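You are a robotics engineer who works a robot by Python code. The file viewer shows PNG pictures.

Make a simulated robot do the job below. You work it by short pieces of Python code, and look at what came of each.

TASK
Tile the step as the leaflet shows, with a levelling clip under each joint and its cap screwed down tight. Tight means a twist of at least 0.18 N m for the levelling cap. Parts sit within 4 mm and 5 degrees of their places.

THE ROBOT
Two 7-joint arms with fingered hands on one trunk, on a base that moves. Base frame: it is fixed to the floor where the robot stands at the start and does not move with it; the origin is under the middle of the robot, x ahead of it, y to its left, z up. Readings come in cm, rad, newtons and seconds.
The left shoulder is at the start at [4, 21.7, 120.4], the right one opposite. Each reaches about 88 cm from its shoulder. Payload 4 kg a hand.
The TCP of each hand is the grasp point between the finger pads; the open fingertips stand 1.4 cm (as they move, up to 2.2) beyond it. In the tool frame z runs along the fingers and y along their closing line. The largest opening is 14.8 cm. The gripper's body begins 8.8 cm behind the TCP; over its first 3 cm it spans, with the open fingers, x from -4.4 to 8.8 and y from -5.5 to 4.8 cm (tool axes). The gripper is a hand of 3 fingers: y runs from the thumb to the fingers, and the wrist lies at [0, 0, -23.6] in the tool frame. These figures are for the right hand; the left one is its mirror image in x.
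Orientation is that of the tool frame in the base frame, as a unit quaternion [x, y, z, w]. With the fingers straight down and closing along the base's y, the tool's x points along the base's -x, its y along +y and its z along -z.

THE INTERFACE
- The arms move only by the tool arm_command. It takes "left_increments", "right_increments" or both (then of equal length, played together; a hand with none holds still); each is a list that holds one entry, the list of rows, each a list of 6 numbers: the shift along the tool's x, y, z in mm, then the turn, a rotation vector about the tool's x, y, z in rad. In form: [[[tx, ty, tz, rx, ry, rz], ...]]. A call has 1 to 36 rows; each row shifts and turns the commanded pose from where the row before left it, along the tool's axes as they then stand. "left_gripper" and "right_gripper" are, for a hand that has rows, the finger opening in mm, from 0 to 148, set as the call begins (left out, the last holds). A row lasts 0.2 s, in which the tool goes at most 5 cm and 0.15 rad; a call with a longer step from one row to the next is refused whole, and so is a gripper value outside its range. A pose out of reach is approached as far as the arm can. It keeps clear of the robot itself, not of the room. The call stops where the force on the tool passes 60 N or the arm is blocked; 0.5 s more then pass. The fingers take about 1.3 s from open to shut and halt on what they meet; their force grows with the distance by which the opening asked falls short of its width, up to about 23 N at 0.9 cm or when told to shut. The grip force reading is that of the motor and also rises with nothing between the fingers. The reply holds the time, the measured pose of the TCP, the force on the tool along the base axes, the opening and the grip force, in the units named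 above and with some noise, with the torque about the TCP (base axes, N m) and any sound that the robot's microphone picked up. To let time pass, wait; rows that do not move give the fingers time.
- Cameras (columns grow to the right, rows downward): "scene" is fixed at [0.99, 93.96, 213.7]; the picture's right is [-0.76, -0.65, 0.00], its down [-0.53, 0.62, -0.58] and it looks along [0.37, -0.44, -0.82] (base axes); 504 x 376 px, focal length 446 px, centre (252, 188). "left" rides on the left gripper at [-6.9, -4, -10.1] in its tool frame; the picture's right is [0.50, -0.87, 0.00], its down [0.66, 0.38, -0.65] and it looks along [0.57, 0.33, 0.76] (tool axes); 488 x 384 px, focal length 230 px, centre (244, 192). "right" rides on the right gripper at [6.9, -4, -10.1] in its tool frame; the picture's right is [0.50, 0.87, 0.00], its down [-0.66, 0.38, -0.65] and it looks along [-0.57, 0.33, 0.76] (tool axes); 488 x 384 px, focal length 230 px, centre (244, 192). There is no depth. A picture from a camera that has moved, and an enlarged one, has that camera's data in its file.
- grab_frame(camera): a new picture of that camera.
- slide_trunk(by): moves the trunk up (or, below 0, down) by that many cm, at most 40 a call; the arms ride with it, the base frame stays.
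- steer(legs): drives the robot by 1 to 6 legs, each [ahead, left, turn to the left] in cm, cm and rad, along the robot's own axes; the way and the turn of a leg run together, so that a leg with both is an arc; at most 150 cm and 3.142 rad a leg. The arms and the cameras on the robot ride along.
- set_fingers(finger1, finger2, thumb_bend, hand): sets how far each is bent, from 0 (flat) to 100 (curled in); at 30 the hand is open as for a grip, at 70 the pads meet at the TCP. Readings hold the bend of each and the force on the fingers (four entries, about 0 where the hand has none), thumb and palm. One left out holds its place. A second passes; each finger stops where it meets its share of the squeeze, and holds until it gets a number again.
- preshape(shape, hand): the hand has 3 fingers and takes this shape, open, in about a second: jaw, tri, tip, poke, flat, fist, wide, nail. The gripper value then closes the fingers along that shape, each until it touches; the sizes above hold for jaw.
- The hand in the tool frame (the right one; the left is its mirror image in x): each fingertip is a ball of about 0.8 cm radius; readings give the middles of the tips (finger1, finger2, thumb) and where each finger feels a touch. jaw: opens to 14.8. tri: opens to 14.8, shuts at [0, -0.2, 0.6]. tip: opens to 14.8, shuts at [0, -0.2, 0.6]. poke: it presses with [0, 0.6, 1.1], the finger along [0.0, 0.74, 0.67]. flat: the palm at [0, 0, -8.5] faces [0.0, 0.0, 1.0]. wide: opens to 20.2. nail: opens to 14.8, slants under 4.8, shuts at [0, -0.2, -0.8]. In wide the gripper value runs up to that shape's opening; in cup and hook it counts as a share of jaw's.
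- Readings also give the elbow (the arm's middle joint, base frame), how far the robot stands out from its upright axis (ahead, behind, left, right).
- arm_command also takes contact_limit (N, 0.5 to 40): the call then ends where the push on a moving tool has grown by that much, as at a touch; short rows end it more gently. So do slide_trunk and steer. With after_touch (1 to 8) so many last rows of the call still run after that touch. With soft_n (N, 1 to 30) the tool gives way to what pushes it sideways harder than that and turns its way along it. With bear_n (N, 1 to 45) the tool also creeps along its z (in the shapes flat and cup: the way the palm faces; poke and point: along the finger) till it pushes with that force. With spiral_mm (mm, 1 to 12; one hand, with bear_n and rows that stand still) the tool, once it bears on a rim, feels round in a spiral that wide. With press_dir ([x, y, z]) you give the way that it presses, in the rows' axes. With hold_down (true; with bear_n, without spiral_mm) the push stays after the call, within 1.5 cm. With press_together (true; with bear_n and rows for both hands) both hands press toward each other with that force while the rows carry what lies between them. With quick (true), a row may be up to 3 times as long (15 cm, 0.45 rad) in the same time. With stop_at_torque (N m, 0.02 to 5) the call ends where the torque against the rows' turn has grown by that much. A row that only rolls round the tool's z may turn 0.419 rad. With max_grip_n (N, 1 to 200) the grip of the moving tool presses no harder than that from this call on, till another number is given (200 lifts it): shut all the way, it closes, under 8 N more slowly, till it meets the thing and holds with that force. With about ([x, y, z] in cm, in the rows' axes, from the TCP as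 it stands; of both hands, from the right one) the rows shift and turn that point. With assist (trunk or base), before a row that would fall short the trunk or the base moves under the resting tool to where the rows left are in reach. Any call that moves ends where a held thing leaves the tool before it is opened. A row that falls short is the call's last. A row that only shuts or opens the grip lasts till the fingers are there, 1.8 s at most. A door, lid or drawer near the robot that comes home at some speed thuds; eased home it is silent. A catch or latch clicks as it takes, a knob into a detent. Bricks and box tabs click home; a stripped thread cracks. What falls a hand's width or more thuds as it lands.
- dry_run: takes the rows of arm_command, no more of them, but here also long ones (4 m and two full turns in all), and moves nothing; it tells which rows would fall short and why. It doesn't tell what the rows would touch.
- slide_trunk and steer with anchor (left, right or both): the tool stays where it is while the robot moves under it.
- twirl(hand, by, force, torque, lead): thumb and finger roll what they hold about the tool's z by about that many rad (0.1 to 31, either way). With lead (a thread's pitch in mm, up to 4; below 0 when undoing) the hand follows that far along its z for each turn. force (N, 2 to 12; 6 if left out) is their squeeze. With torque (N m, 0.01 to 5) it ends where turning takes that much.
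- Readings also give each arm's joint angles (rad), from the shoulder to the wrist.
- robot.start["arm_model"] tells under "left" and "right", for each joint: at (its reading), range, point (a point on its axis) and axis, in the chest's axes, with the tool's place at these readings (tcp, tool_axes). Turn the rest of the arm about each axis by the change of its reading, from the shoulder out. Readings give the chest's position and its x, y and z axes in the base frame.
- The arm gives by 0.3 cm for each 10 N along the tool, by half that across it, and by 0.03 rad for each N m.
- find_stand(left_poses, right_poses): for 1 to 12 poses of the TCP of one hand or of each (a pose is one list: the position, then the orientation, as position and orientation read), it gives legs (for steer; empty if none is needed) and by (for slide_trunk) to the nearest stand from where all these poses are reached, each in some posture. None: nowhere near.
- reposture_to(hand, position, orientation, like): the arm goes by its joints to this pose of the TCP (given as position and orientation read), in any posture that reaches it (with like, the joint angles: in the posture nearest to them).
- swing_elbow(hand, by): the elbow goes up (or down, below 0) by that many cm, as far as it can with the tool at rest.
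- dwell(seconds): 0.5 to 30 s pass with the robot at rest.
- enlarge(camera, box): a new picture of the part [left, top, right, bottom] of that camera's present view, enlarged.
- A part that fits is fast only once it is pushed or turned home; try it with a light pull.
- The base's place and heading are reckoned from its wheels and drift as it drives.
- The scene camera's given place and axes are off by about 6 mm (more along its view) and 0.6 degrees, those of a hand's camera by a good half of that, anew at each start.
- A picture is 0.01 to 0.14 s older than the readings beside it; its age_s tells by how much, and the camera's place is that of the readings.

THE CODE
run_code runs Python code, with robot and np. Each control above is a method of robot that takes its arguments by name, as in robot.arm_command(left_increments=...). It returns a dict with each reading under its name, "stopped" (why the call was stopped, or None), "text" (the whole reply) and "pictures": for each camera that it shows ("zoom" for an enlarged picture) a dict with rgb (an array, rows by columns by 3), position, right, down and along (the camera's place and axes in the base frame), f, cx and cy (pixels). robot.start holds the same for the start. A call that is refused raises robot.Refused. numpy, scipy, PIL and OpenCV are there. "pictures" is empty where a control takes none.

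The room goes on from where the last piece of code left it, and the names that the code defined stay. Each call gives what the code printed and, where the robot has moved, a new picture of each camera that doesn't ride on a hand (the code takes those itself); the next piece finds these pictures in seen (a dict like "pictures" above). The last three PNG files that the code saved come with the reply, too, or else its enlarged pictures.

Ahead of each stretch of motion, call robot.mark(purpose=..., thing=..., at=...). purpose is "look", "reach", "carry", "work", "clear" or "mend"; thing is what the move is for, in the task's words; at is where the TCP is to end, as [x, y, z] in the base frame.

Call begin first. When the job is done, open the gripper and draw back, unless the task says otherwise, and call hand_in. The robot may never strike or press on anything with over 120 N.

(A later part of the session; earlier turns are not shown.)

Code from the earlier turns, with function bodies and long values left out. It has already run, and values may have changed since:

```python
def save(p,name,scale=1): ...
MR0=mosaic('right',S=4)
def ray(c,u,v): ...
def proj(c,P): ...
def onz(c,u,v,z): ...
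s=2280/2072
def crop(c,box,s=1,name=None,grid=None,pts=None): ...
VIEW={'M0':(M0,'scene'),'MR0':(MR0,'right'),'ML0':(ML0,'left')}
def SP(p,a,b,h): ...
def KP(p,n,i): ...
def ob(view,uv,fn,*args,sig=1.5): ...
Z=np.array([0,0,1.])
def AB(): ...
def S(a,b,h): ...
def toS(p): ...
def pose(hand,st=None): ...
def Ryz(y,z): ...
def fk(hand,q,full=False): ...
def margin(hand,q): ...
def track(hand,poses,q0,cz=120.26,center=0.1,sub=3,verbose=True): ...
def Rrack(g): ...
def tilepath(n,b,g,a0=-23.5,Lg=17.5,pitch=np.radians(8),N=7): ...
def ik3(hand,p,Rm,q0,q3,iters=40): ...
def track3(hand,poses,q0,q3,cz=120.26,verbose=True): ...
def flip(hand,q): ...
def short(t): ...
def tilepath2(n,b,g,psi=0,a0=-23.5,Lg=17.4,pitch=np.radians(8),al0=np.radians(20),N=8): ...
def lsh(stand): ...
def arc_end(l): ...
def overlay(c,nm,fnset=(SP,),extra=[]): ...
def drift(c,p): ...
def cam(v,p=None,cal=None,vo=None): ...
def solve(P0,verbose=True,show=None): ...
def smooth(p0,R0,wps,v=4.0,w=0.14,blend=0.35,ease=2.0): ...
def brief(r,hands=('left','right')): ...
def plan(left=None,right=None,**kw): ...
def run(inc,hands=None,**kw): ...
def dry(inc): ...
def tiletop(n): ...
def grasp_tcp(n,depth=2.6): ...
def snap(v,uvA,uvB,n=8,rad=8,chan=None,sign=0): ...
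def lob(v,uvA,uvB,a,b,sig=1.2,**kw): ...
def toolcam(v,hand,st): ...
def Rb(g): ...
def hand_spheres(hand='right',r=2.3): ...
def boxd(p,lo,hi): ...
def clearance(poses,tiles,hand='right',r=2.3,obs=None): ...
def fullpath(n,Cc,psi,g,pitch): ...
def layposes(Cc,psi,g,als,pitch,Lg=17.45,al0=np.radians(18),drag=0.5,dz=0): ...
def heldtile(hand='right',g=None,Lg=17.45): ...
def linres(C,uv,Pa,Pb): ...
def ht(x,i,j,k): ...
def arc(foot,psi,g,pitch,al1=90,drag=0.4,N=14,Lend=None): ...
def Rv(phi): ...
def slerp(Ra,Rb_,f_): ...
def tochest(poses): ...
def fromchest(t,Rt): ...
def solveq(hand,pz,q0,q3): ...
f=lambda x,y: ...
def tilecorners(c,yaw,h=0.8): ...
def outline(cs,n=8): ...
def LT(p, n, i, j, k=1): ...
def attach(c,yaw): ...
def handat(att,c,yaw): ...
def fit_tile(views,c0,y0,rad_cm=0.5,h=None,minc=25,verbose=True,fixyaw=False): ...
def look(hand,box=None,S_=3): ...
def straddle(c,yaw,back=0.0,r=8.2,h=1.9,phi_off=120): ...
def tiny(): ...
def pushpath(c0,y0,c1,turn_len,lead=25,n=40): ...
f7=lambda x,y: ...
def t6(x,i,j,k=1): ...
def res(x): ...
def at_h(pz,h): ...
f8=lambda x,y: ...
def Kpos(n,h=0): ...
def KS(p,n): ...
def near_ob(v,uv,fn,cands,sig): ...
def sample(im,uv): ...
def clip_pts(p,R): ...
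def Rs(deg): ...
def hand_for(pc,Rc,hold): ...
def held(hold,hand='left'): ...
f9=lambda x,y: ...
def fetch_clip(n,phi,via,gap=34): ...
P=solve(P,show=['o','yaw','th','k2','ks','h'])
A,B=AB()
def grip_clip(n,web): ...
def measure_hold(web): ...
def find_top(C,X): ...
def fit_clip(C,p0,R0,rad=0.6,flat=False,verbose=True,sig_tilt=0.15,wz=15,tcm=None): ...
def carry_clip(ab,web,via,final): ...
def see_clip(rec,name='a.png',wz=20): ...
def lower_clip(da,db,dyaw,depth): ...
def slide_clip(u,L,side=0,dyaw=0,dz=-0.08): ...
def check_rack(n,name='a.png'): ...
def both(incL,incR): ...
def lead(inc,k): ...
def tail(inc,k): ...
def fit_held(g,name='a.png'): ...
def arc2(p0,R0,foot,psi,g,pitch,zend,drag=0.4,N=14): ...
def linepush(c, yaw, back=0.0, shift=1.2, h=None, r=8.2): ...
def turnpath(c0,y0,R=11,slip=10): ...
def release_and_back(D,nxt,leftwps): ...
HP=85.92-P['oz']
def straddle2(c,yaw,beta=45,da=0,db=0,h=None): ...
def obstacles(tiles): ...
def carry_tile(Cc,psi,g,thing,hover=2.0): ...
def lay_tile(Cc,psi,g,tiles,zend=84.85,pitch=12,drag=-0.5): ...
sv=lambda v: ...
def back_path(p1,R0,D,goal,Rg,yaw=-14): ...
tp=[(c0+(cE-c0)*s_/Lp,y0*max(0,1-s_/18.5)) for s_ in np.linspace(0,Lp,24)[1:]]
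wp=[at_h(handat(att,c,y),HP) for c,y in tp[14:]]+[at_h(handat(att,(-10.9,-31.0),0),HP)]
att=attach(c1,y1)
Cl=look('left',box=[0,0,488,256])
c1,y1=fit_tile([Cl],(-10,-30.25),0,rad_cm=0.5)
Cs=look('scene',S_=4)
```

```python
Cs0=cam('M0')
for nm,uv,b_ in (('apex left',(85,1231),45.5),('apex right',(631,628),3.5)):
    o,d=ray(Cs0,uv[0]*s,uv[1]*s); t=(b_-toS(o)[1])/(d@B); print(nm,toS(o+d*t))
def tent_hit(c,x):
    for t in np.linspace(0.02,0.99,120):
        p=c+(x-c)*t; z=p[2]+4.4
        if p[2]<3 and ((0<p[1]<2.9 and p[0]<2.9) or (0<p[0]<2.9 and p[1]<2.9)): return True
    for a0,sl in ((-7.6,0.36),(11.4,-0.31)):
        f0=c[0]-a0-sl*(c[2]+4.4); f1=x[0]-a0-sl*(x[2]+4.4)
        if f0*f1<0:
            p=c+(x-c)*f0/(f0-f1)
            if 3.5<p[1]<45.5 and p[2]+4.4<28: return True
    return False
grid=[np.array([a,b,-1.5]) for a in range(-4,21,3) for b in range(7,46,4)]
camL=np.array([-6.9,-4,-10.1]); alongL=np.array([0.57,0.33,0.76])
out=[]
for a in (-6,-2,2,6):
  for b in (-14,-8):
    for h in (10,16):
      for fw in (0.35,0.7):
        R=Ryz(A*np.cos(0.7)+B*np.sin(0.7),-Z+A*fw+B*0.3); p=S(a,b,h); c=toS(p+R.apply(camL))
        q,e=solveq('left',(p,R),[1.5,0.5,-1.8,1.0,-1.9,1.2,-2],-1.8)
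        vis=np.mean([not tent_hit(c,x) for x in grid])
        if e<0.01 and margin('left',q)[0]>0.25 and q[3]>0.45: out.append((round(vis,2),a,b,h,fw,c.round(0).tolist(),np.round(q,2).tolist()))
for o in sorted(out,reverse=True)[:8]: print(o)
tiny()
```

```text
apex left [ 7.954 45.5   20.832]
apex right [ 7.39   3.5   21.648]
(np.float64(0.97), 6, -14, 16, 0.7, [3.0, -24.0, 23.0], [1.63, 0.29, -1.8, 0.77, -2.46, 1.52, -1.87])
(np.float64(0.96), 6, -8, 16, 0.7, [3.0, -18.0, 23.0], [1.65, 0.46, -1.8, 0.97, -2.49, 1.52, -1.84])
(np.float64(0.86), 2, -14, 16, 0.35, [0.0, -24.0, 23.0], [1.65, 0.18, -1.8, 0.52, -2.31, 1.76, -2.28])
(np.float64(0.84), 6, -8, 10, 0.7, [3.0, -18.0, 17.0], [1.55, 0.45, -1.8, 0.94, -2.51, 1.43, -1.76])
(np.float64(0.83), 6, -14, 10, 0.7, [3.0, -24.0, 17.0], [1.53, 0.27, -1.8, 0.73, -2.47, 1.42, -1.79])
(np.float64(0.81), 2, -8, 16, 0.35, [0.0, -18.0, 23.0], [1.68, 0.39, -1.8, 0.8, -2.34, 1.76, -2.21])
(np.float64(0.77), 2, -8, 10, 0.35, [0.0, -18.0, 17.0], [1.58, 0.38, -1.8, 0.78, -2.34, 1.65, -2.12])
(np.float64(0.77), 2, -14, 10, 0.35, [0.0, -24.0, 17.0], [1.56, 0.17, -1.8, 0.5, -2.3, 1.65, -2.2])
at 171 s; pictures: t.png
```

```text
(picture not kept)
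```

```python
def tent_hit(c,x):
    for t in np.linspace(0.02,0.99,120):
        p=c+(x-c)*t
        if p[2]<3 and ((0<p[1]<2.9 and p[0]<2.9) or (0<p[0]<2.9 and p[1]<2.9)): return True
    for a0,sl in ((-7.6,0.6),(11.4,-0.145)):
        f0=c[0]-a0-sl*(c[2]+4.4); f1=x[0]-a0-sl*(x[2]+4.4)
        if f0*f1<0:
            p=c+(x-c)*f0/(f0-f1)
            if 3.5<p[1]<45.5 and p[2]+4.4<25.6: return True
    return False
gin=[np.array([a,b,-1.5]) for a in range(-3,11,3) for b in range(7,46,4)]; gout=[np.array([a,b,-1.5]) for a in (14,17,20) for b in range(7,46,4)]
out=[]
for a in (6,10,14):
  for b in (-14,-8):
    for h in (10,14,18):
      for fw in (0.7,1.0):
        R=Ryz(A*np.cos(0.7)+B*np.sin(0.7),-Z+A*fw+B*0.3); p=S(a,b,h); c=toS(p+R.apply(camL))
        q,e=solveq('left',(p,R),[1.5,0.5,-1.8,1.0,-1.9,1.2,-2],-1.9)
        if e<0.01 and margin('left',q)[0]>0.2 and q[3]>0.4:
            vi,vo=np.mean([not tent_hit(c,x) for x in gin]),np.mean([not tent_hit(c,x) for x in gout])
            out.append((round(float(vi+0.5*vo),2),round(float(vi),2),round(float(vo),2),a,b,h,fw,c.round(0).tolist(),np.round(q,2).tolist()))
for o in sorted(out,reverse=True)[:8]: print(o)
tiny()
```

```text
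(1.46, 0.96, 1.0, 10, -8, 14, 0.7, [7.0, -18.0, 21.0], [1.6, 0.29, -1.9, 0.51, -2.23, 1.3, -2.0])
(1.44, 0.96, 0.97, 10, -8, 10, 0.7, [7.0, -18.0, 17.0], [1.53, 0.26, -1.9, 0.45, -2.21, 1.23, -1.97])
(1.4, 0.92, 0.97, 10, -14, 14, 1.0, [5.0, -24.0, 21.0], [1.58, 0.27, -1.9, 0.69, -2.45, 1.24, -1.59])
(1.38, 0.96, 0.83, 10, -8, 10, 1.0, [5.0, -18.0, 17.0], [1.54, 0.42, -1.9, 0.85, -2.52, 1.18, -1.49])
(1.37, 0.92, 0.9, 10, -14, 10, 1.0, [5.0, -24.0, 17.0], [1.51, 0.24, -1.9, 0.63, -2.46, 1.18, -1.54])
(1.33, 0.88, 0.9, 10, -8, 14, 1.0, [5.0, -18.0, 21.0], [1.61, 0.44, -1.9, 0.9, -2.5, 1.24, -1.55])
(1.3, 0.8, 1.0, 10, -8, 18, 0.7, [7.0, -18.0, 25.0], [1.66, 0.29, -1.9, 0.52, -2.22, 1.37, -2.06])
(1.3, 0.8, 1.0, 10, -14, 18, 1.0, [5.0, -24.0, 25.0], [1.65, 0.28, -1.9, 0.72, -2.43, 1.3, -1.64])
at 171 s; pictures: t.png
```

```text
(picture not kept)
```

```python
pl,Rl=pose('left'); Rlook=Ryz(A*np.cos(0.7)+B*np.sin(0.7),-Z+A*0.7+B*0.3); plook=S(9,-9.5,14)
inc=plan(left=[(pl-(A+B)*0.6+Z*0.8,Rl),(pl-(A+B)*0.8+Z*6.5,slerp(Rl,Rlook,0.1)),(S(-9,-24,13),slerp(Rl,Rlook,0.55)),(plook,Rlook)],v=3.8,w=0.145,ease=2,blend=0.5)
t=robot.dry_run(**inc)['text']; print(len(inc['left_increments'][0]),short(t))
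if 'every row' in t:
    robot.mark(purpose='look',thing='fourth levelling cap (behind the leaflet)',at=plook.round(1).tolist())
    r=run(inc); Cl=look('left',S_=3); save(Cl,'a.png')
```

```text
17 every row is in reach
t 175.6 stopped: None | 
left S [ 8.88 -8.96 14.18] F [-0.2, 0.8, 0.3] M [0.02, 0.03, -0.01] gap 14.77 grip 0.0 ff [0.1, 0.0, 0.0, 0.1, 0.0, 0.1] q [1.66, 0.31, -2.08, 0.67, -2.13, 1.28, -1.84]
   left joints allow a turn about the tool's z of [1.047, -5.061]
at 176 s; pictures: scene, a.png
```

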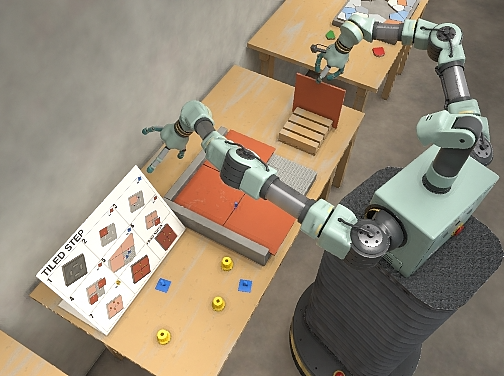

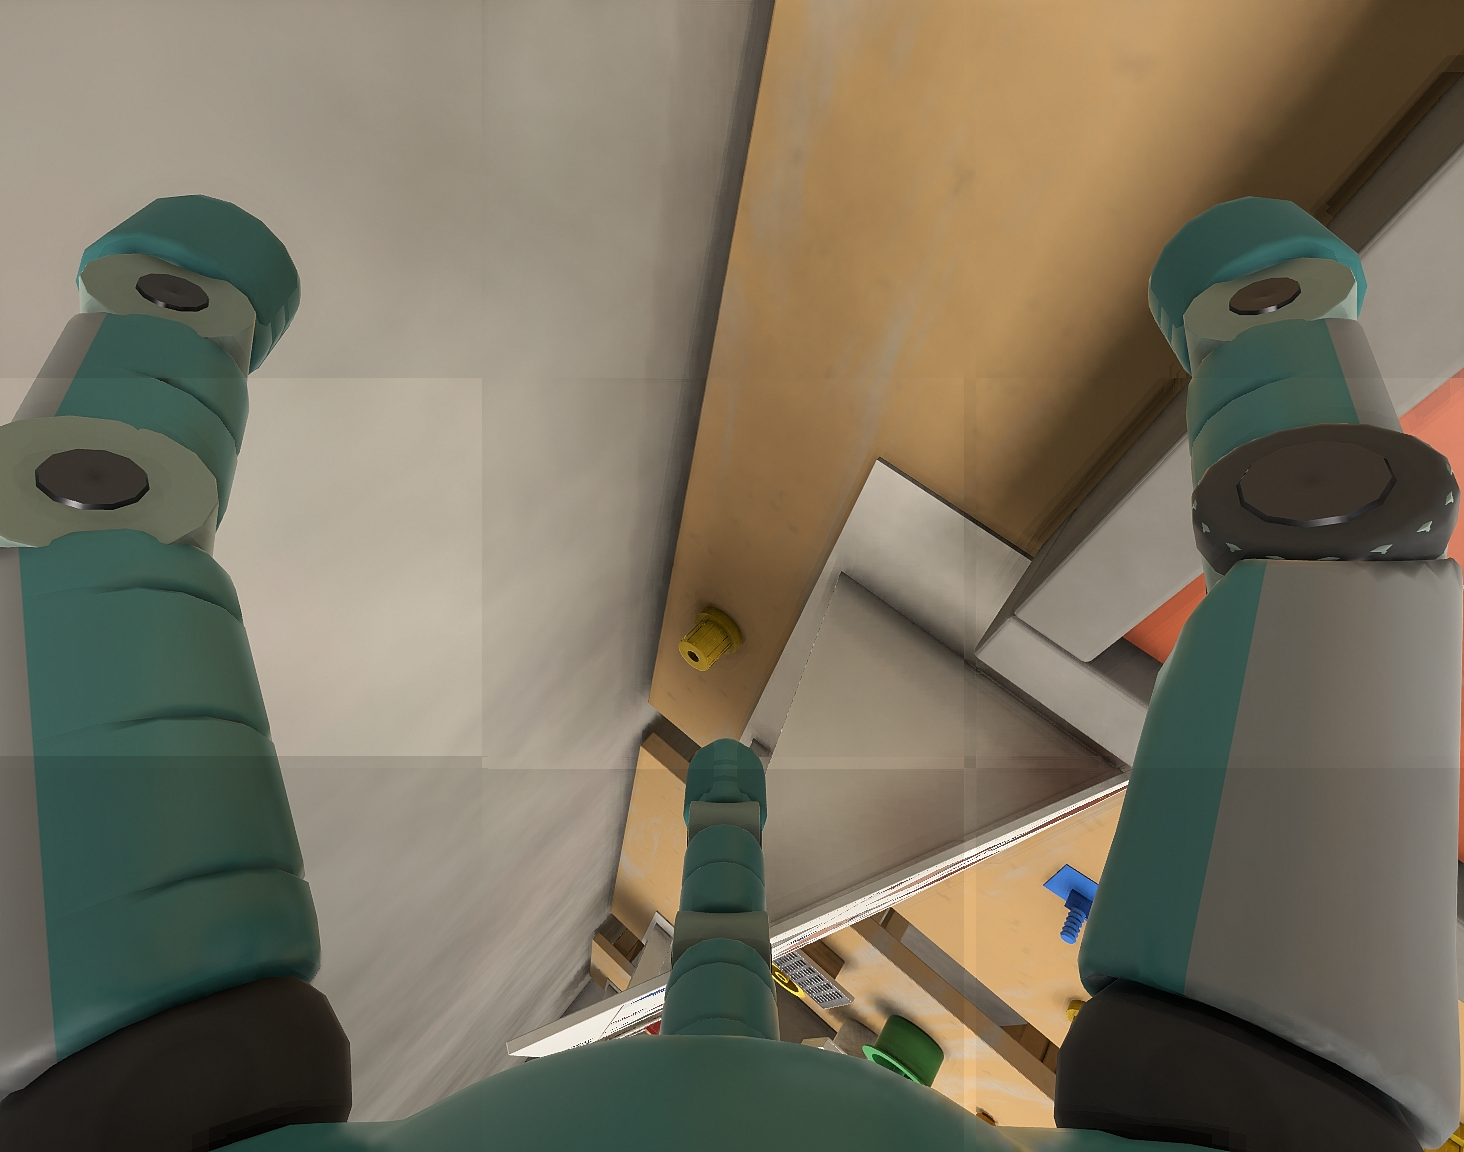

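```python
CLook=Cl; VIEW['ML8']=(Cl['raw'],'left')
Cz=look('left',box=[190,170,300,260],S_=6); crop(Cz,[0,0,660,540],1.8,'a.png',grid=50)
for nm,uv,z in [('cap top',(693,656),83.46),('base corner',(879,458),80.0),('base edge',(1030,558),80.0),('base back edge',(750,735),80.2),('gusset back',(841,572),80.3),('gusset front',(1122,770),80.3),('gusset mid',(975,665),80.3),('table back',(774,3),80),('table back2',(700,400),80),('table corner',(650,703),80)]:
    print(nm,toS(onz(Cl,*uv,z)).round(1))
for nm,uv,b_ in [('board top right',(507,1045),3.5),('board top right2',(512,1056),3.5),('board low',(1125,785),3.5)]:
    o,d=ray(Cl,*uv); t=(b_-toS(o)[1])/(d@B); print(nm,toS(o+d*t).round(1))
bg=toS(onz(Cl,841,572,80.3))[1]
for uv in [(770,765),(772,925),(1000,822)]:
    o,d=ray(Cl,*uv); t=(bg-toS(o)[1])/(d@B); print('gusset',toS(o+d*t).round(1))
print(toS(Cl['position']))
```

```text
cap top [16.3 26.  -0.9]
base corner [11.2  3.9 -4.4]
base edge [ 2.9  3.9 -4.4]
base back edge [10.6 37.8 -4.2]
gusset back [10.2 12.2 -4.1]
gusset front [-7.2 12.  -4.1]
gusset mid [ 1.4 12.  -4.1]
table back [ 21.6 -10.5  -4.4]
table back2 [21.8  7.5 -4.4]
table corner [21.5 47.9 -4.4]
board top right [ 7.1  3.5 22. ]
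board top right2 [ 6.8  3.5 22. ]
board low [-4.   3.5  3.3]
gusset [ 6.6 12.2  7.7]
gusset [ 2.6 12.2 13.1]
gusset [-3.3 12.2  2.6]
[  5.346 -18.518  20.885]
at 176 s; pictures: a.png
```

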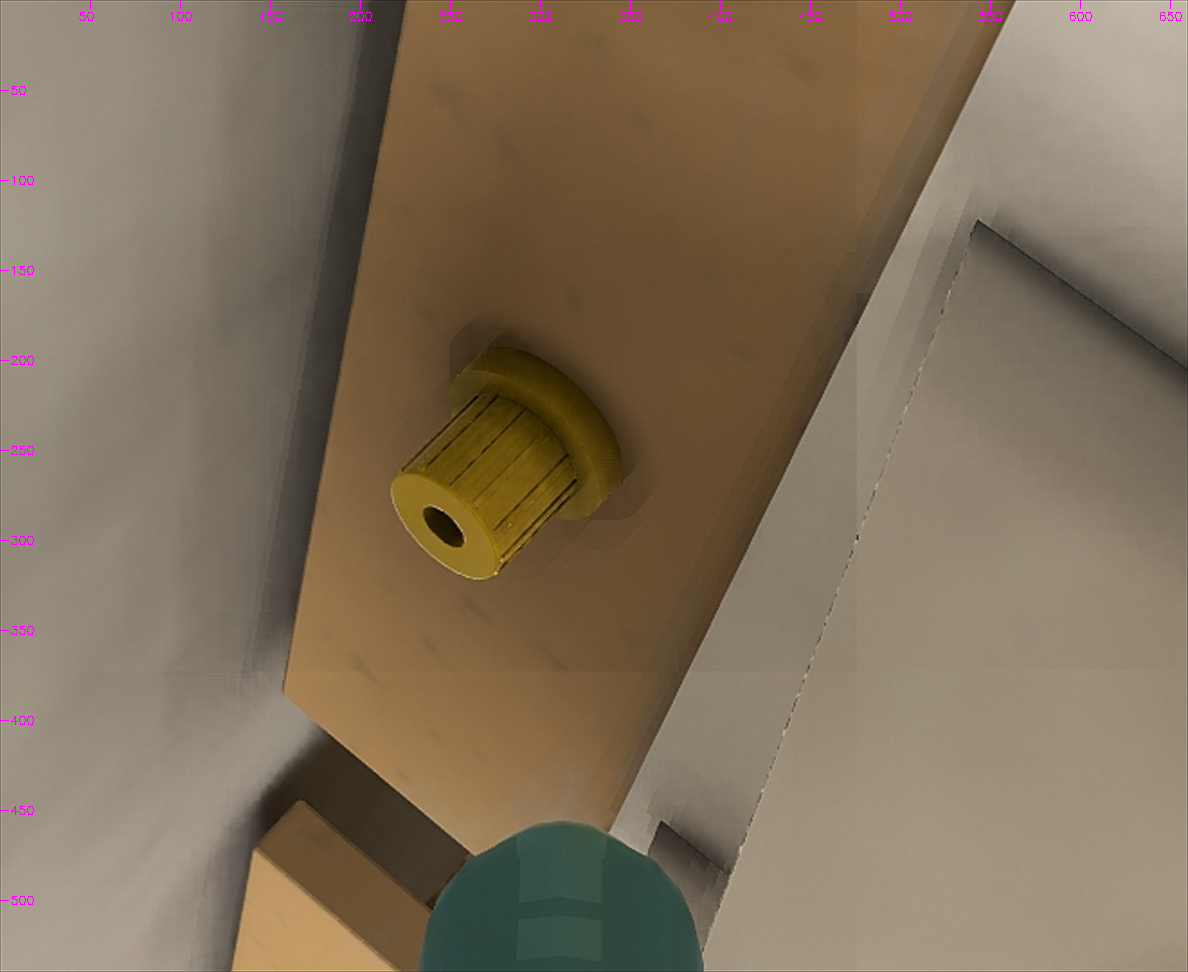

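```python
CAP4=onz(Cz,443/1.8,526/1.8,83.46); print('cap4',toS(CAP4))
print('second gusset',toS(onz(Cz,661/1.8,822/1.8,80.3)))
print('wall foot',[toS(onz(Cs0,u*s,v*s,0)).round(1) for u,v in [(360,1775),(468,1627),(1557,137),(1580,110)]])
print('left table',[toS(onz(Cs0,u*s,v*s,80)).round(1) for u,v in [(2,1601),(262,1775)]],[toS(onz(Cz,u/1.8,v/1.8,80)).round(1) for u,v in [(254,850),(420,985)]])
Cf=look('scene',S_=3); rp=np.array([5.2,17.55]); hd=-0.164
def inrob(p): c,s_=np.cos(hd),np.sin(hd); d=p[:2]-rp; return np.array([c*d[0]+s_*d[1],-s_*d[0]+c*d[1],p[2]]).round(1)
for z in (126,130,134): print('chest top',z,[inrob(onz(Cf,u,v,z)) for u,v in [(1300,440),(1495,535),(1305,720),(1125,585)]])
for z in (98,104,110): print('bellows top',z,[inrob(onz(Cf,u,v,z)) for u,v in [(1163,502),(1110,520),(1035,600),(1300,925),(1390,915),(1510,790),(1415,650)]])
save(Cf,'a.png')
```

```text
cap4 [16.322 26.056 -0.935]
second gusset [10.172 37.633 -4.095]
wall foot [array([ 22.7,  54.7, -84.4]), array([ 22.7,  41. , -84.4]), array([  22.5, -180.1,  -84.4]), array([  22.2, -186.5,  -84.4])]
left table [array([12.9, 59.8, -4.4]), array([-5.4, 59.8, -4.4])] [array([21.7, 60.5, -4.4]), array([14.6, 59.9, -4.4])]
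chest top 126 [array([ 10.3, -11.2, 126. ]), array([ -6.4, -15. , 126. ]), array([ -6.8,  11.6, 126. ]), array([ 10.1,  12.4, 126. ])]
chest top 130 [array([  9.1,  -7.3, 130. ]), array([ -6.9, -10.9, 130. ]), array([ -7.2,  14.4, 130. ]), array([  8.9,  15.3, 130. ])]
chest top 134 [array([  7.9,  -3.3, 134. ]), array([ -7.4,  -6.8, 134. ]), array([ -7.7,  17.3, 134. ]), array([  7.7,  18.1, 134. ])]
bellows top 98 [array([ 23.2, -19.5,  98. ]), array([ 25.3, -13. ,  98. ]), array([23.4,  1.1, 98. ]), array([-16.,   9.,  98.]), array([-20.7,   2. ,  98. ]), array([-21. , -17.4,  98. ]), array([ -6. , -24.2,  98. ])]
bellows top 104 [array([ 21.1, -14.6, 104. ]), array([ 23.2,  -8.5, 104. ]), array([ 21.3,   5. , 104. ]), array([-16. ,  12.5, 104. ]), array([-20.5,   5.8, 104. ]), array([-20.7, -12.7, 104. ]), array([ -6.6, -19. , 104. ])]
bellows top 110 [array([ 19.1,  -9.7, 110. ]), array([ 21. ,  -3.9, 110. ]), array([ 19.3,   8.8, 110. ]), array([-16.1,  15.9, 110. ]), array([-20.3,   9.6, 110. ]), array([-20.5,  -7.9, 110. ]), array([ -7.1, -13.9, 110. ])]
at 176 s; pictures: a.png
```

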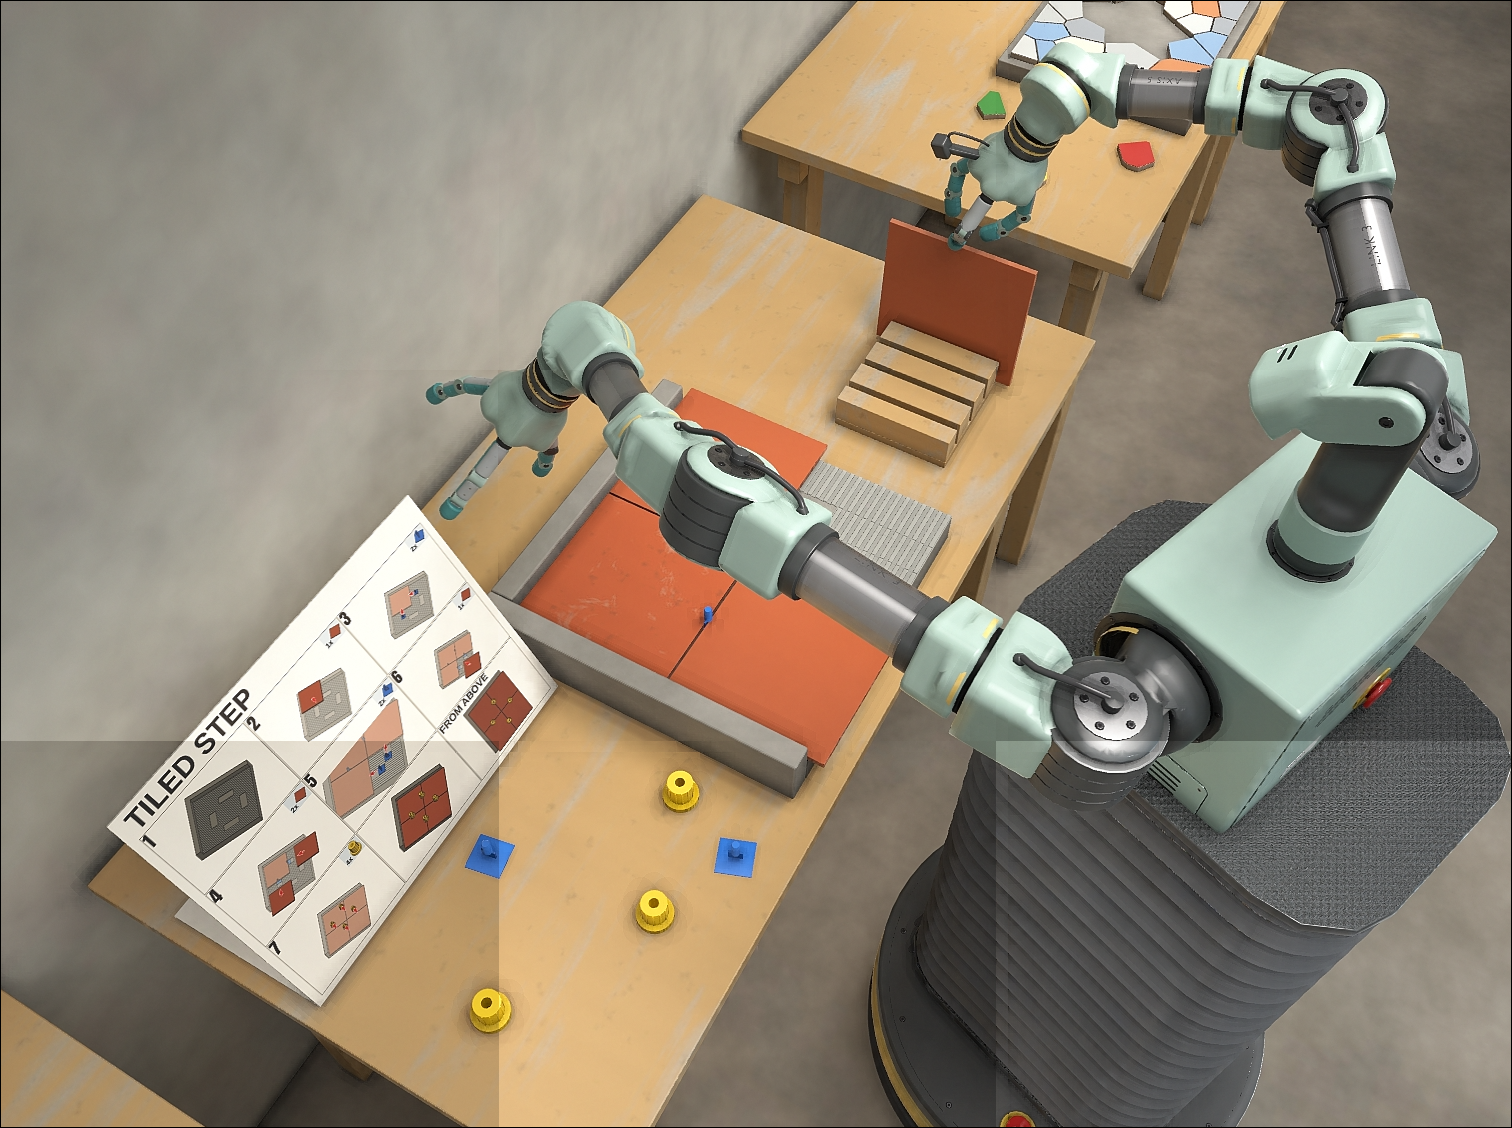

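```python
web3=np.degrees(P['k3a']-P['yaw']); g=KS(P,3).copy(); g[2]=80+3.15; Rk=Rv(30+web3)
pl,Rl=pose('left')
inc=plan(left=[(S(-8,-7,13),slerp(Rl,Rk,0.6)),(S(-14,12,9),Rk),(g+Z*7,Rk),(g,Rk)],v=4.2,ease=3,blend=0.45)
t=robot.dry_run(**inc)['text']; print(len(inc['left_increments'][0]),short(t))
if 'every row' in t:
    robot.mark(purpose='reach',thing='third levelling clip',at=g.round(1).tolist())
    r=run(inc,left_gripper=34); print(pose('left')[0]-g,r['left_fingertips'])
    Cl=look('left',box=[90,0,400,230],S_=4); VIEW['ML9']=(Cl['raw'],'left')
    pk,Rkk=fit_clip(Cl,Kpos(3),Rs(web3),rad=0.4,wz=20); print(toS(Kpos(3)))
    crop(Cl,[0,0,1240,920],0.8,'a.png',pts=[proj(Cl,x) for x in clip_pts(Kpos(3),Rs(web3))])
```

```text
17 every row is in reach
t 179.8 stopped: None | 
left S [-13.24  24.5   -1.58] F [-0.6, -0.4, -0.7] M [0.01, 0.02, -0.01] gap 3.33 grip 0.0 ff [0.0, 0.0, 0.0, 0.1, 0.1, 0.1] q [1.6, 1.2, -2.12, 1.21, -1.71, 1.28, -2.48]
   left joints allow a turn about the tool's z of [0.524, -5.411]
[-0.102  0.034 -0.33 ] [[-2.15, 1.21, 0.57], [2.14, 1.18, 0.56], [-0.05, -2.53, 0.67]]
clip [-13.135  24.426  -4.499] yaw 10.06 tilt a,b [-0.4 -1.8] [4, 10, 7, 15] top [599.442 716.14 ] mad 0.44
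[-13.145  24.448  -4.358]
at 180 s; pictures: scene, a.png
```

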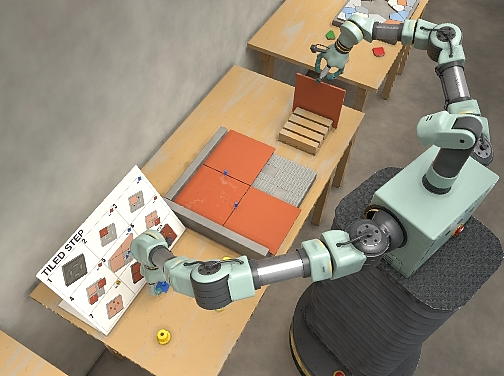

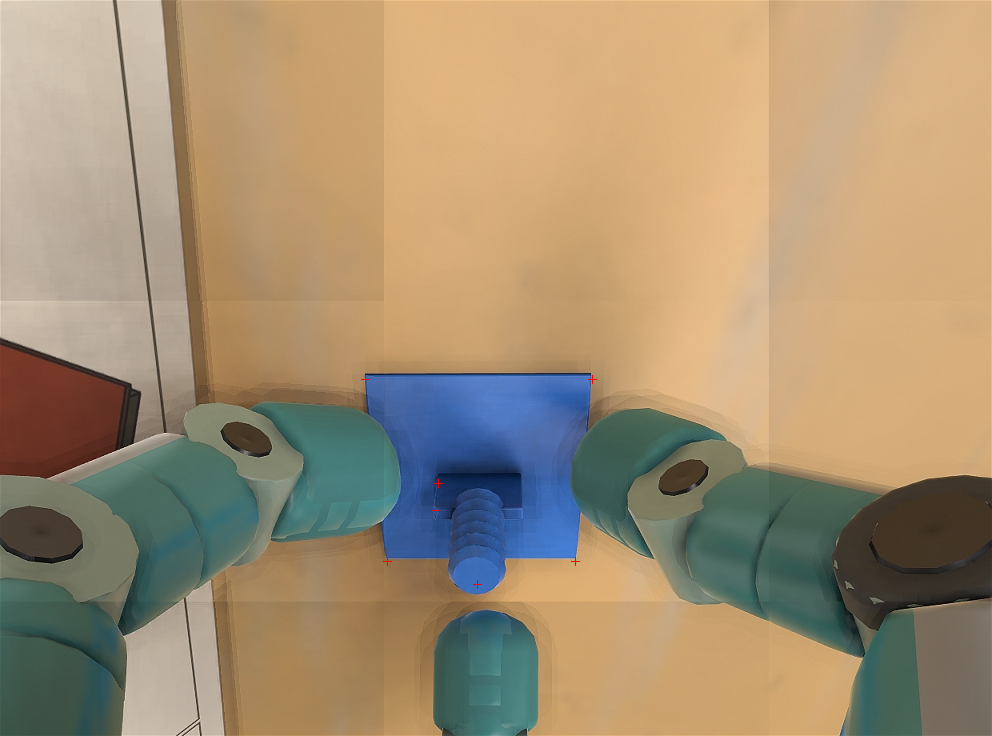

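```python
for uv in [(365,374),(592,374),(579,559),(383,559)]: near_ob('ML9',f8(*uv),KP,[(3,k) for k in range(4)],1.5)
ob('ML9',f8(477,576),KS,3,sig=1.5)
P=solve(P,show=['o','yaw','th','k3','ks','h']); A,B=AB()
r=run({'left_increments':[[[0,0,-1.5,0,0,0]]+[[0.]*6]*7]},left_gripper=0,max_grip_n=9)
hold=measure_hold(web3)
gb=(P['g5']+P['g6'])/2; print(gb)
if r['left_grip_force']>5:
    carry_clip((gb,-22.7),0,[S(-22,3,10)],(gb,-20.15))
    rec4=[SP(P,a,b,0) for a in('g5','g6') for b in('g4',-24,-23,-22,-21)]
    Cl,pk,Rkk=see_clip(rec4,name='b.png')
```

```text
ox 76.369±0.04; oy 46.547±0.05; oz 84.420±0.08; yaw 0.195±0.00; hw 3.034±0.06; hb 4.363±0.04; k3x 58.759±0.03; k3y 67.963±0.04; k3a 0.373±0.00; th 0.999±0.05; ks 3.307±0.02
scene [-0.0691, 0.1534, -0.4932, 0.0072, 0.0081, -0.0049] ± [0.218 0.223 0.132 0.001 0.001 0.001]
left [0.3059, 0.3525, 0.4922, 0.002, -0.0049, -0.0049] ± [0.035 0.064 0.062 0.001 0.001 0.001]
right [-0.0016, 0.0309, -0.587, -0.0051, -0.0059, 0.0013] ± [0.034 0.069 0.071 0.001 0.001 0.001]
rms 0.6063929410226075
t 181.4 stopped: None | 
left S [-13.14  24.74  -1.31] F [-0.1, -0.5, -0.4] M [-0.02, 0.0, -0.03] gap 0.3 grip 9.1 ff [8.2, 7.7, 0.0, 0.0, 7.9, 0.0] q [1.6, 1.19, -2.12, 1.21, -1.71, 1.28, -2.49]
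   left_mean force [-0.02, 0.15, 0.08]
   left_touch [[-0.47, 0.39, 0.67], [0.38, 0.41, 0.66], [-0.03, -0.32, 0.62]]
   right_mean force [-0.08, 0.26, 0.02]
   left joints allow a turn about the tool's z of [0.524, -5.411]
clip [-13.007  24.831  -4.302] yaw 12.41 tilt a,b [0.6 0.7] [3, 0, 6, 15] top [525.824 732.14 ] mad 0.19
[-0.01   0.179  2.991] 3.1099999999999994
-30.427217923405124
18 every row is in reach
t 185.7 stopped: None | 
left S [-30.66 -23.14   3.59] F [0.4, 0.1, 0.1] M [-0.01, -0.01, -0.02] gap 0.29 grip 8.9 ff [9.1, 8.6, 0.0, 0.0, 6.8, 0.0] q [1.62, 0.4, -1.9, 1.86, -2.07, 1.51, -1.28]
   left_touch [[-0.47, 0.41, 0.64], [0.33, 0.42, 0.57], [-0.03, -0.19, 0.61]]
   left joints allow a turn about the tool's z of [1.745, -4.887]
clip [-30.346 -23.095   0.811] yaw -0.85 tilt a,b [-0.3 -1.3] [4, 0, 6, 15] top [732.637 908.419] mad 0.25
in hand [-0.122  0.26   2.782] [-0.01   0.179  2.991]
at 186 s; pictures: scene, a.png, b.png
```

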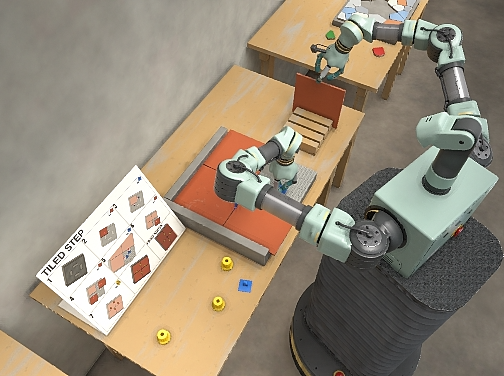

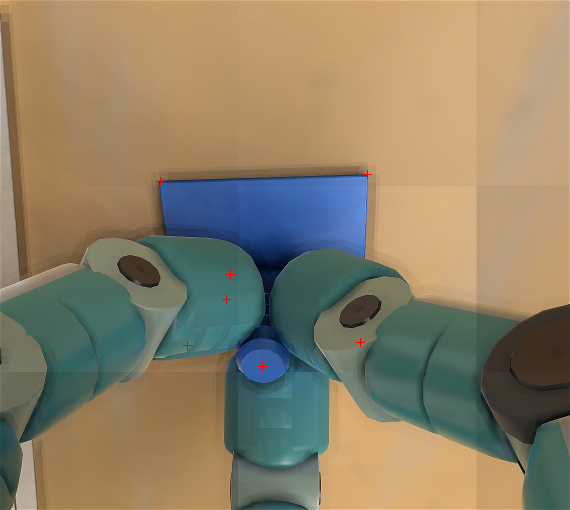

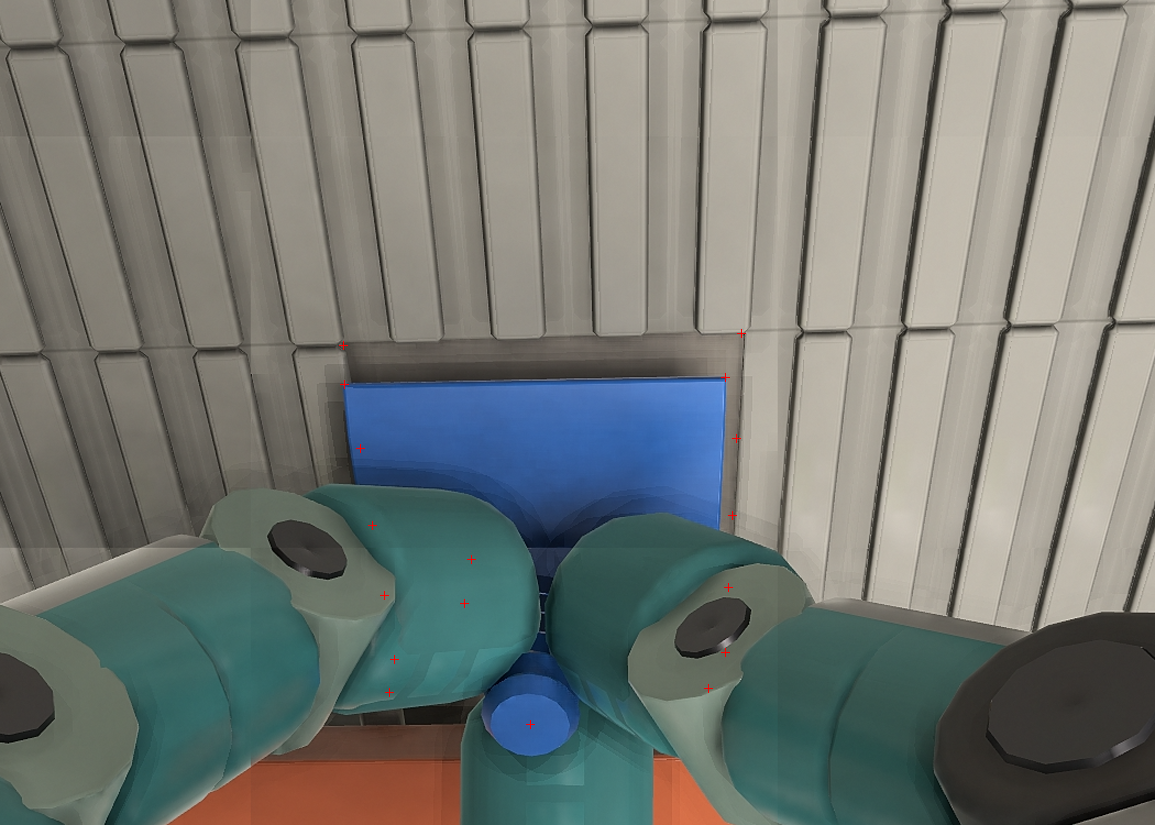

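```python
import inspect
print(toS(pose('left')[0]), toS(pose('right')[0]))
print({k:(round(v,3) if isinstance(v,float) else v) for k,v in P.items()})
```

```text
[-30.661 -23.136   3.59 ] [-25.331 -65.572  19.82 ]
{'ox': np.float64(76.369), 'oy': np.float64(46.547), 'oz': np.float64(84.42), 'yaw': np.float64(0.195), 'g1': np.float64(-7.969), 'g2': np.float64(-12.232), 'g3': np.float64(-15.284), 'g4': np.float64(-25.225), 'g5': np.float64(-28.262), 'g6': np.float64(-32.592), 'L': np.float64(-38.166), 'w': np.float64(2.92), 'hw': np.float64(3.034), 'hb': np.float64(4.363), 'T': np.float64(19.92), 't': np.float64(0.743), 'rx': np.float64(71.223), 'ry': np.float64(-6.433), 'rz': np.float64(81.289), 'ryaw': np.float64(0.194), 'k1x': np.float64(38.772), 'k1y': np.float64(51.189), 'k1a': np.float64(0.553), 'k2x': np.float64(54.368), 'k2y': np.float64(53.549), 'k2a': np.float64(0.064), 'k3x': np.float64(58.759), 'k3y': np.float64(67.963), 'k3a': np.float64(0.373), 'k4x': np.float64(45.912), 'k4y': np.float64(70.894), 'k4a': np.float64(0.323), 'kw': np.float64(3.977), 'c1x': np.float64(47.995), 'c1y': np.float64(49.618), 'c2x': np.float64(40.987), 'c2y': np.float64(61.401), 'c3x': np.float64(46.505), 'c3y': np.float64(79.285), 'ch': np.float64(3.454), 'pitch': np.float64(4.574), 'lean1': np.float64(-0.0), 'lean2': np.float64(0.001), 'lean3': np.float64(0.001), 'lean4': np.float64(0.002), 'dx': np.float64(0.304), 'dy': np.float64(0.152), 'dyaw': np.float64(-0.001), 'u0a': np.float64(-34.18), 'u0b': np.float64(-34.378), 'u0r': np.float64(-0.661), 'th': np.float64(0.999), 'u1a': np.float64(-9.925), 'u1b': np.float64(-9.98), 'u1r': np.float64(-0.002), 'ks': np.float64(3.307)}
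at 186 s; pictures: none, as the robot has not moved
```

```python
r=lower_clip(-0.03,0.4,0.8,1.5)
Cl,pk,Rkk=see_clip(rec4)
tiny()
```

```text
t 187.9 stopped: stopped in row 8 (left hand): the force on the tool changed by as much as was asked; the commanded pose now lies on the row's line, as far along as the tool got | 
left S [-30.74 -22.59   2.75] F [0.4, 0.0, 0.4] M [-0.01, -0.01, 0.0] gap 0.29 grip 8.3 ff [10.0, 9.2, 0.0, 0.1, 7.1, 0.0] q [1.6, 0.42, -1.91, 1.87, -2.09, 1.5, -1.27]
   left_touch [[-0.49, 0.43, 0.58], [0.39, 0.43, 0.58], [-0.12, -0.2, 0.66]]
   left joints allow a turn about the tool's z of [1.745, -4.712]
   stopped in row 8 (left hand) the force on the tool changed by as much as was asked; the commanded pose now lies on the row's line, as far along as the tool got
clip [-30.297 -22.437  -0.147] yaw 0.50 tilt a,b [-0.4 -1.6] [4, 0, 6, 15] top [731.973 910.601] mad 0.21
in hand [-0.091  0.424  2.902] [-0.01   0.179  2.991]
at 188 s; pictures: scene, a.png, t.png
```

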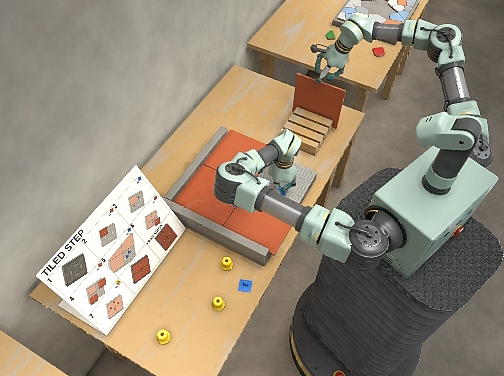

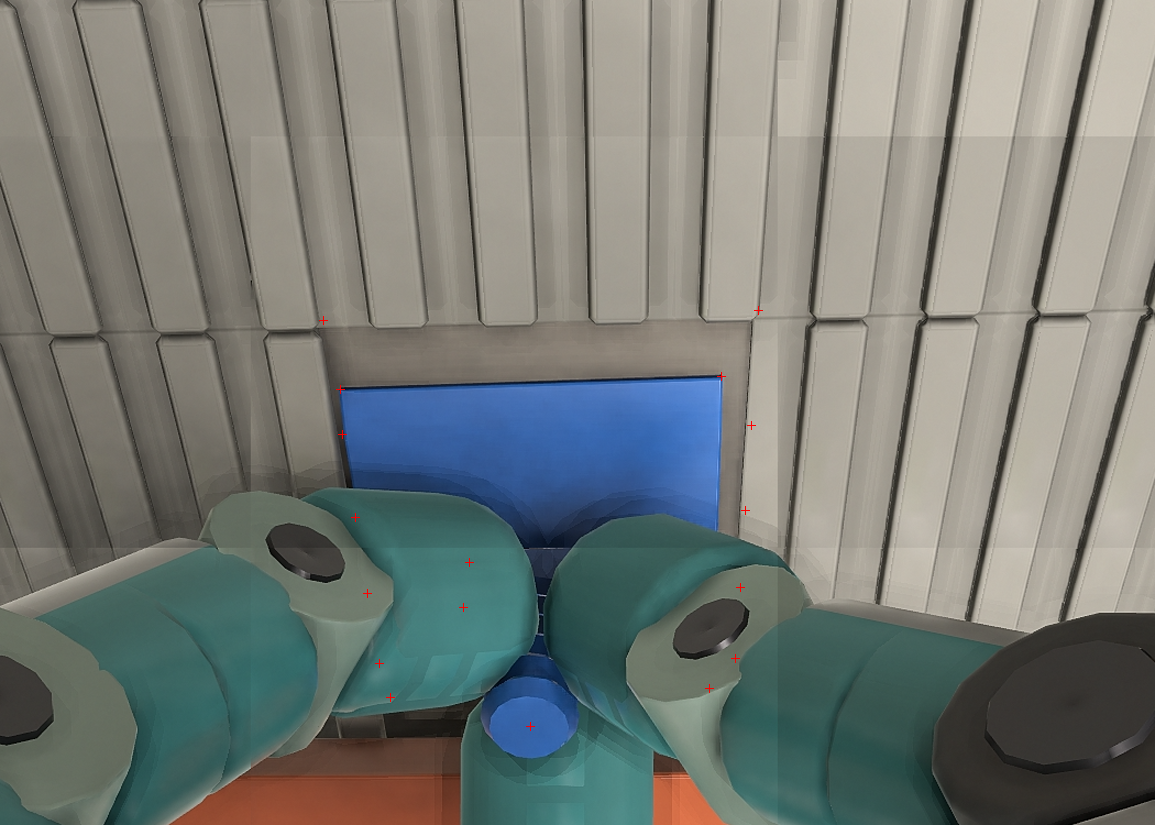

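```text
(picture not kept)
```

```python
r=slide_clip(B,3.0,side=-A*0.04,dyaw=-0.2,dz=-0.05)
Cl,pk,Rkk=see_clip(rec4)
tiny()
```

```text
t 191.1 stopped: stopped in row 13 (left hand): the force on the tool changed by as much as was asked; the commanded pose now lies on the row's line, as far along as the tool got | 
left S [-30.73 -20.21   2.82] F [0.1, -1.8, -0.9] M [-0.01, -0.06, -0.01] gap 0.36 grip 8.9 ff [9.5, 8.6, 0.0, 0.0, 6.3, 0.0] q [1.61, 0.48, -1.92, 1.93, -2.1, 1.49, -1.26]
   left_touch [[-0.48, 0.42, 0.55], [0.28, 0.4, 0.61], [-0.09, -0.24, 0.64]]
   left joints allow a turn about the tool's z of [1.92, -4.887]
   stopped in row 13 (left hand) the force on the tool changed by as much as was asked; the commanded pose now lies on the row's line, as far along as the tool got
clip [-30.289 -20.093  -0.044] yaw -0.58 tilt a,b [-0.4 -0.4] [4, 0, 6, 15] top [732.846 907.246] mad 0.17
in hand [-0.12   0.395  2.87 ] [-0.01   0.179  2.991]
at 191 s; pictures: scene, a.png, t.png
```

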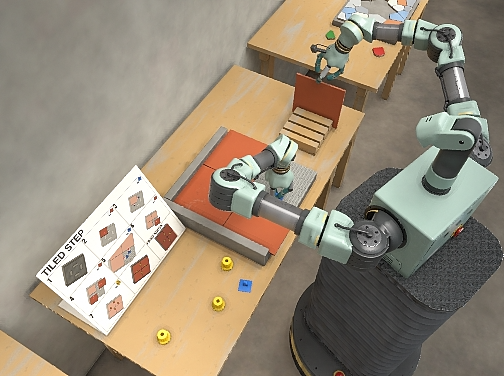

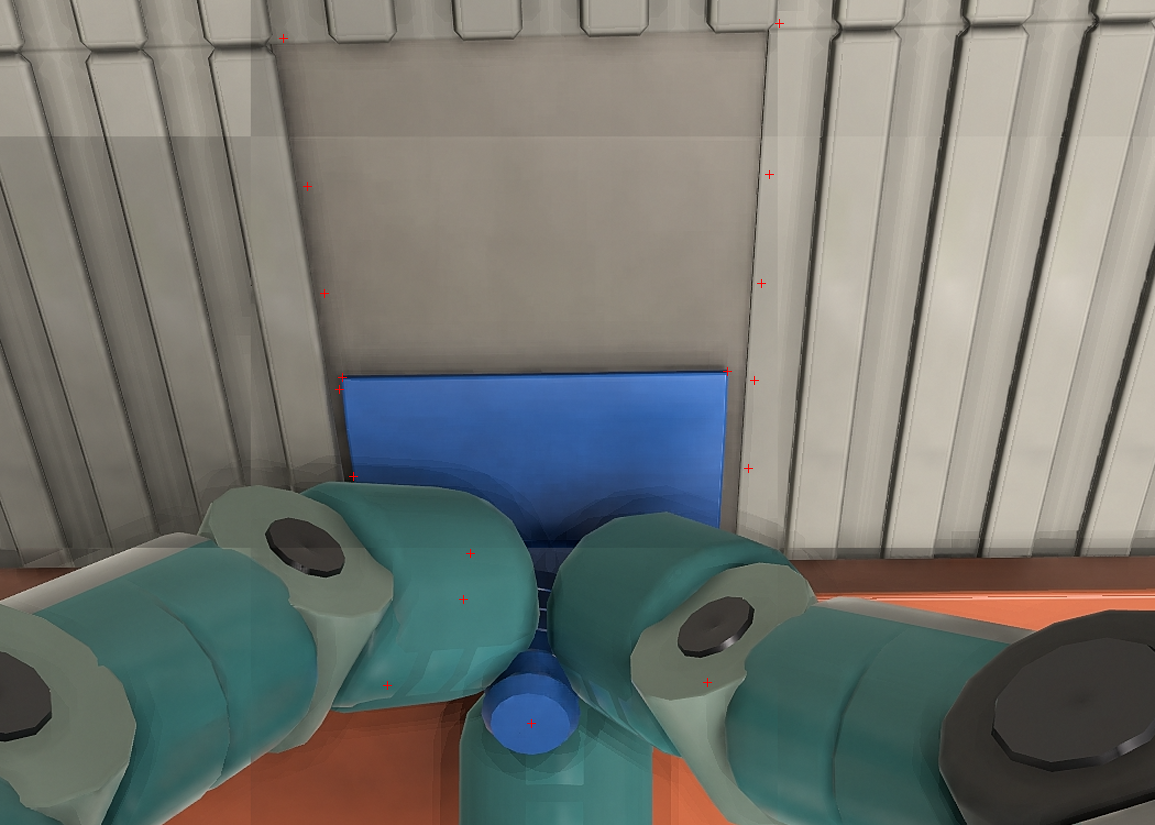

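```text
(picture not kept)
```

```python
print(toS(KS(P,1)), np.degrees(P['k1a']-P['yaw']))
g=fetch_clip(1,140.5,[S(-33,-3,10.5)])
Cl=look('left',box=[120,40,370,260],S_=4)
k=KS(P,1); t=find_top(Cl,k); print(t, None if t is None else toS(onz(Cl,t[0],t[1],k[2])), toS(k))
crop(Cl,[0,0,1000,880],0.8,'a.png',pts=[proj(Cl,x) for x in clip_pts(Kpos(1),Rs(20.5))]+[proj(Cl,pose('left')[0])])
tiny()
```

```text
[-35.986  11.837  -1.056] 20.493837098699014
23 every row is in reach
t 197.3 stopped: None | 
left S [-35.94  11.99  -1.35] F [0.6, -0.4, 0.2] M [-0.02, 0.02, -0.01] gap 3.29 grip 0.0 ff [0.0, 0.0, 0.0, 0.1, 0.0, 0.0] q [1.4, 1.47, -1.93, 2.32, -2.36, 1.42, 0.18]
   left joints allow a turn about the tool's z of [3.142, -2.793]
[0.018 0.161 0.07 ] [[-2.2, 1.28, 0.64], [2.13, 1.24, 0.57], [0.0, -2.49, 0.54]]
[489.215 567.038] [-35.841  11.831  -1.056] [-35.986  11.837  -1.056]
at 197 s; pictures: scene, a.png, t.png
```

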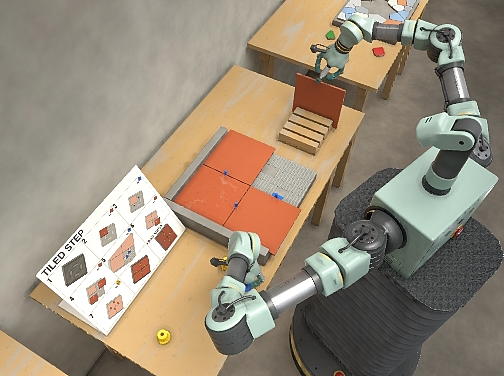

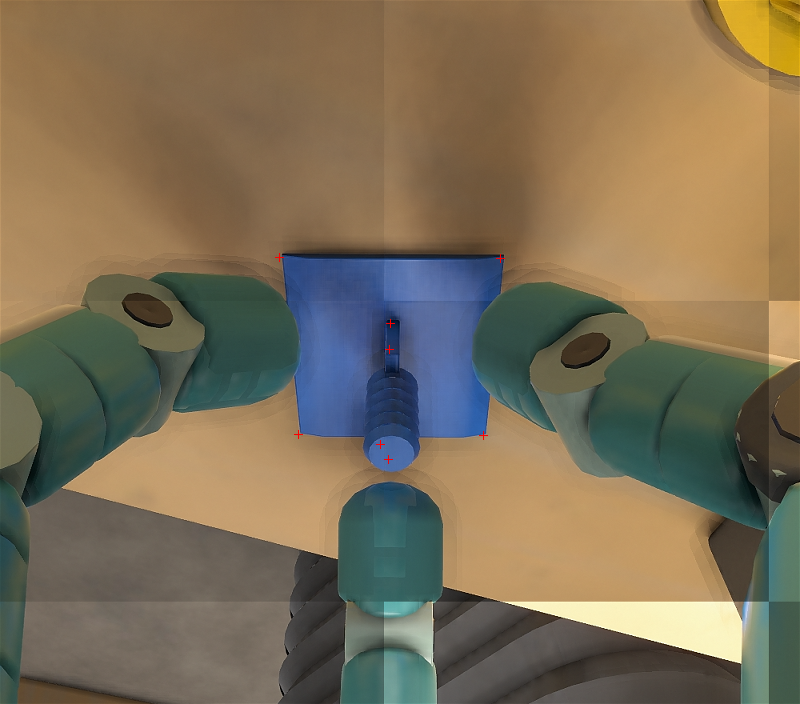

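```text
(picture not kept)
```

```python
pl,Rl=pose('left'); d=Rl.inv().apply(-B*0.15+A*0.03-Z*0.05)*10
r=run({'left_increments':[[[float(d[0]),float(d[1]),float(d[2]),0,0,0]]+[[0.]*6]*7]},left_gripper=0,max_grip_n=9)
hold=measure_hold(20.5); tiny()
```

```text
t 199.8 stopped: None | 
left S [-35.85  11.79  -1.58] F [0.4, 0.3, 0.1] M [0.0, -0.03, 0.0] gap 0.47 grip 8.9 ff [8.5, 8.8, 0.0, 0.0, 8.4, 0.0] q [1.4, 1.46, -1.92, 2.32, -2.37, 1.42, 0.19]
   left_mean force [-0.04, 0.25, 0.27]
   left_touch [[-0.43, 0.25, 0.54], [0.58, 0.12, 0.59], [0.13, -0.47, 0.65]]
   right_mean force [0.1, 0.12, -0.01]
   left joints allow a turn about the tool's z of [3.316, -2.793]
clip [-35.776  11.53   -4.284] yaw 17.71 tilt a,b [-1.7  0.9] [14, 5, 0, 5] top [552.444 742.764] mad 0.49
[ 0.134 -0.238  2.704] 2.8400000000000034
at 200 s; pictures: scene, a.png, t.png
```

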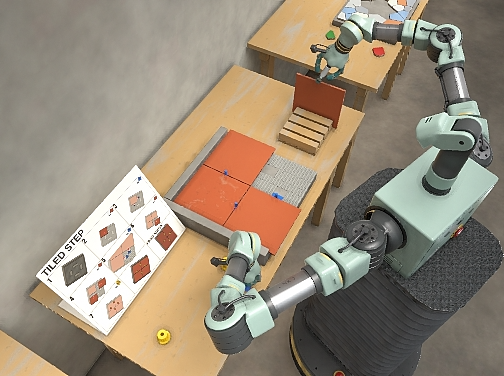

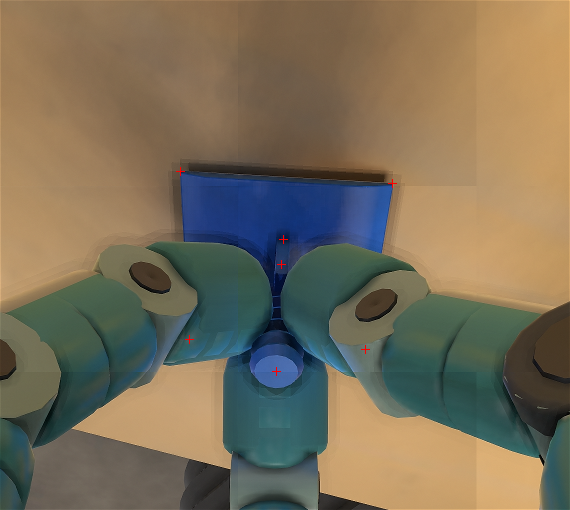

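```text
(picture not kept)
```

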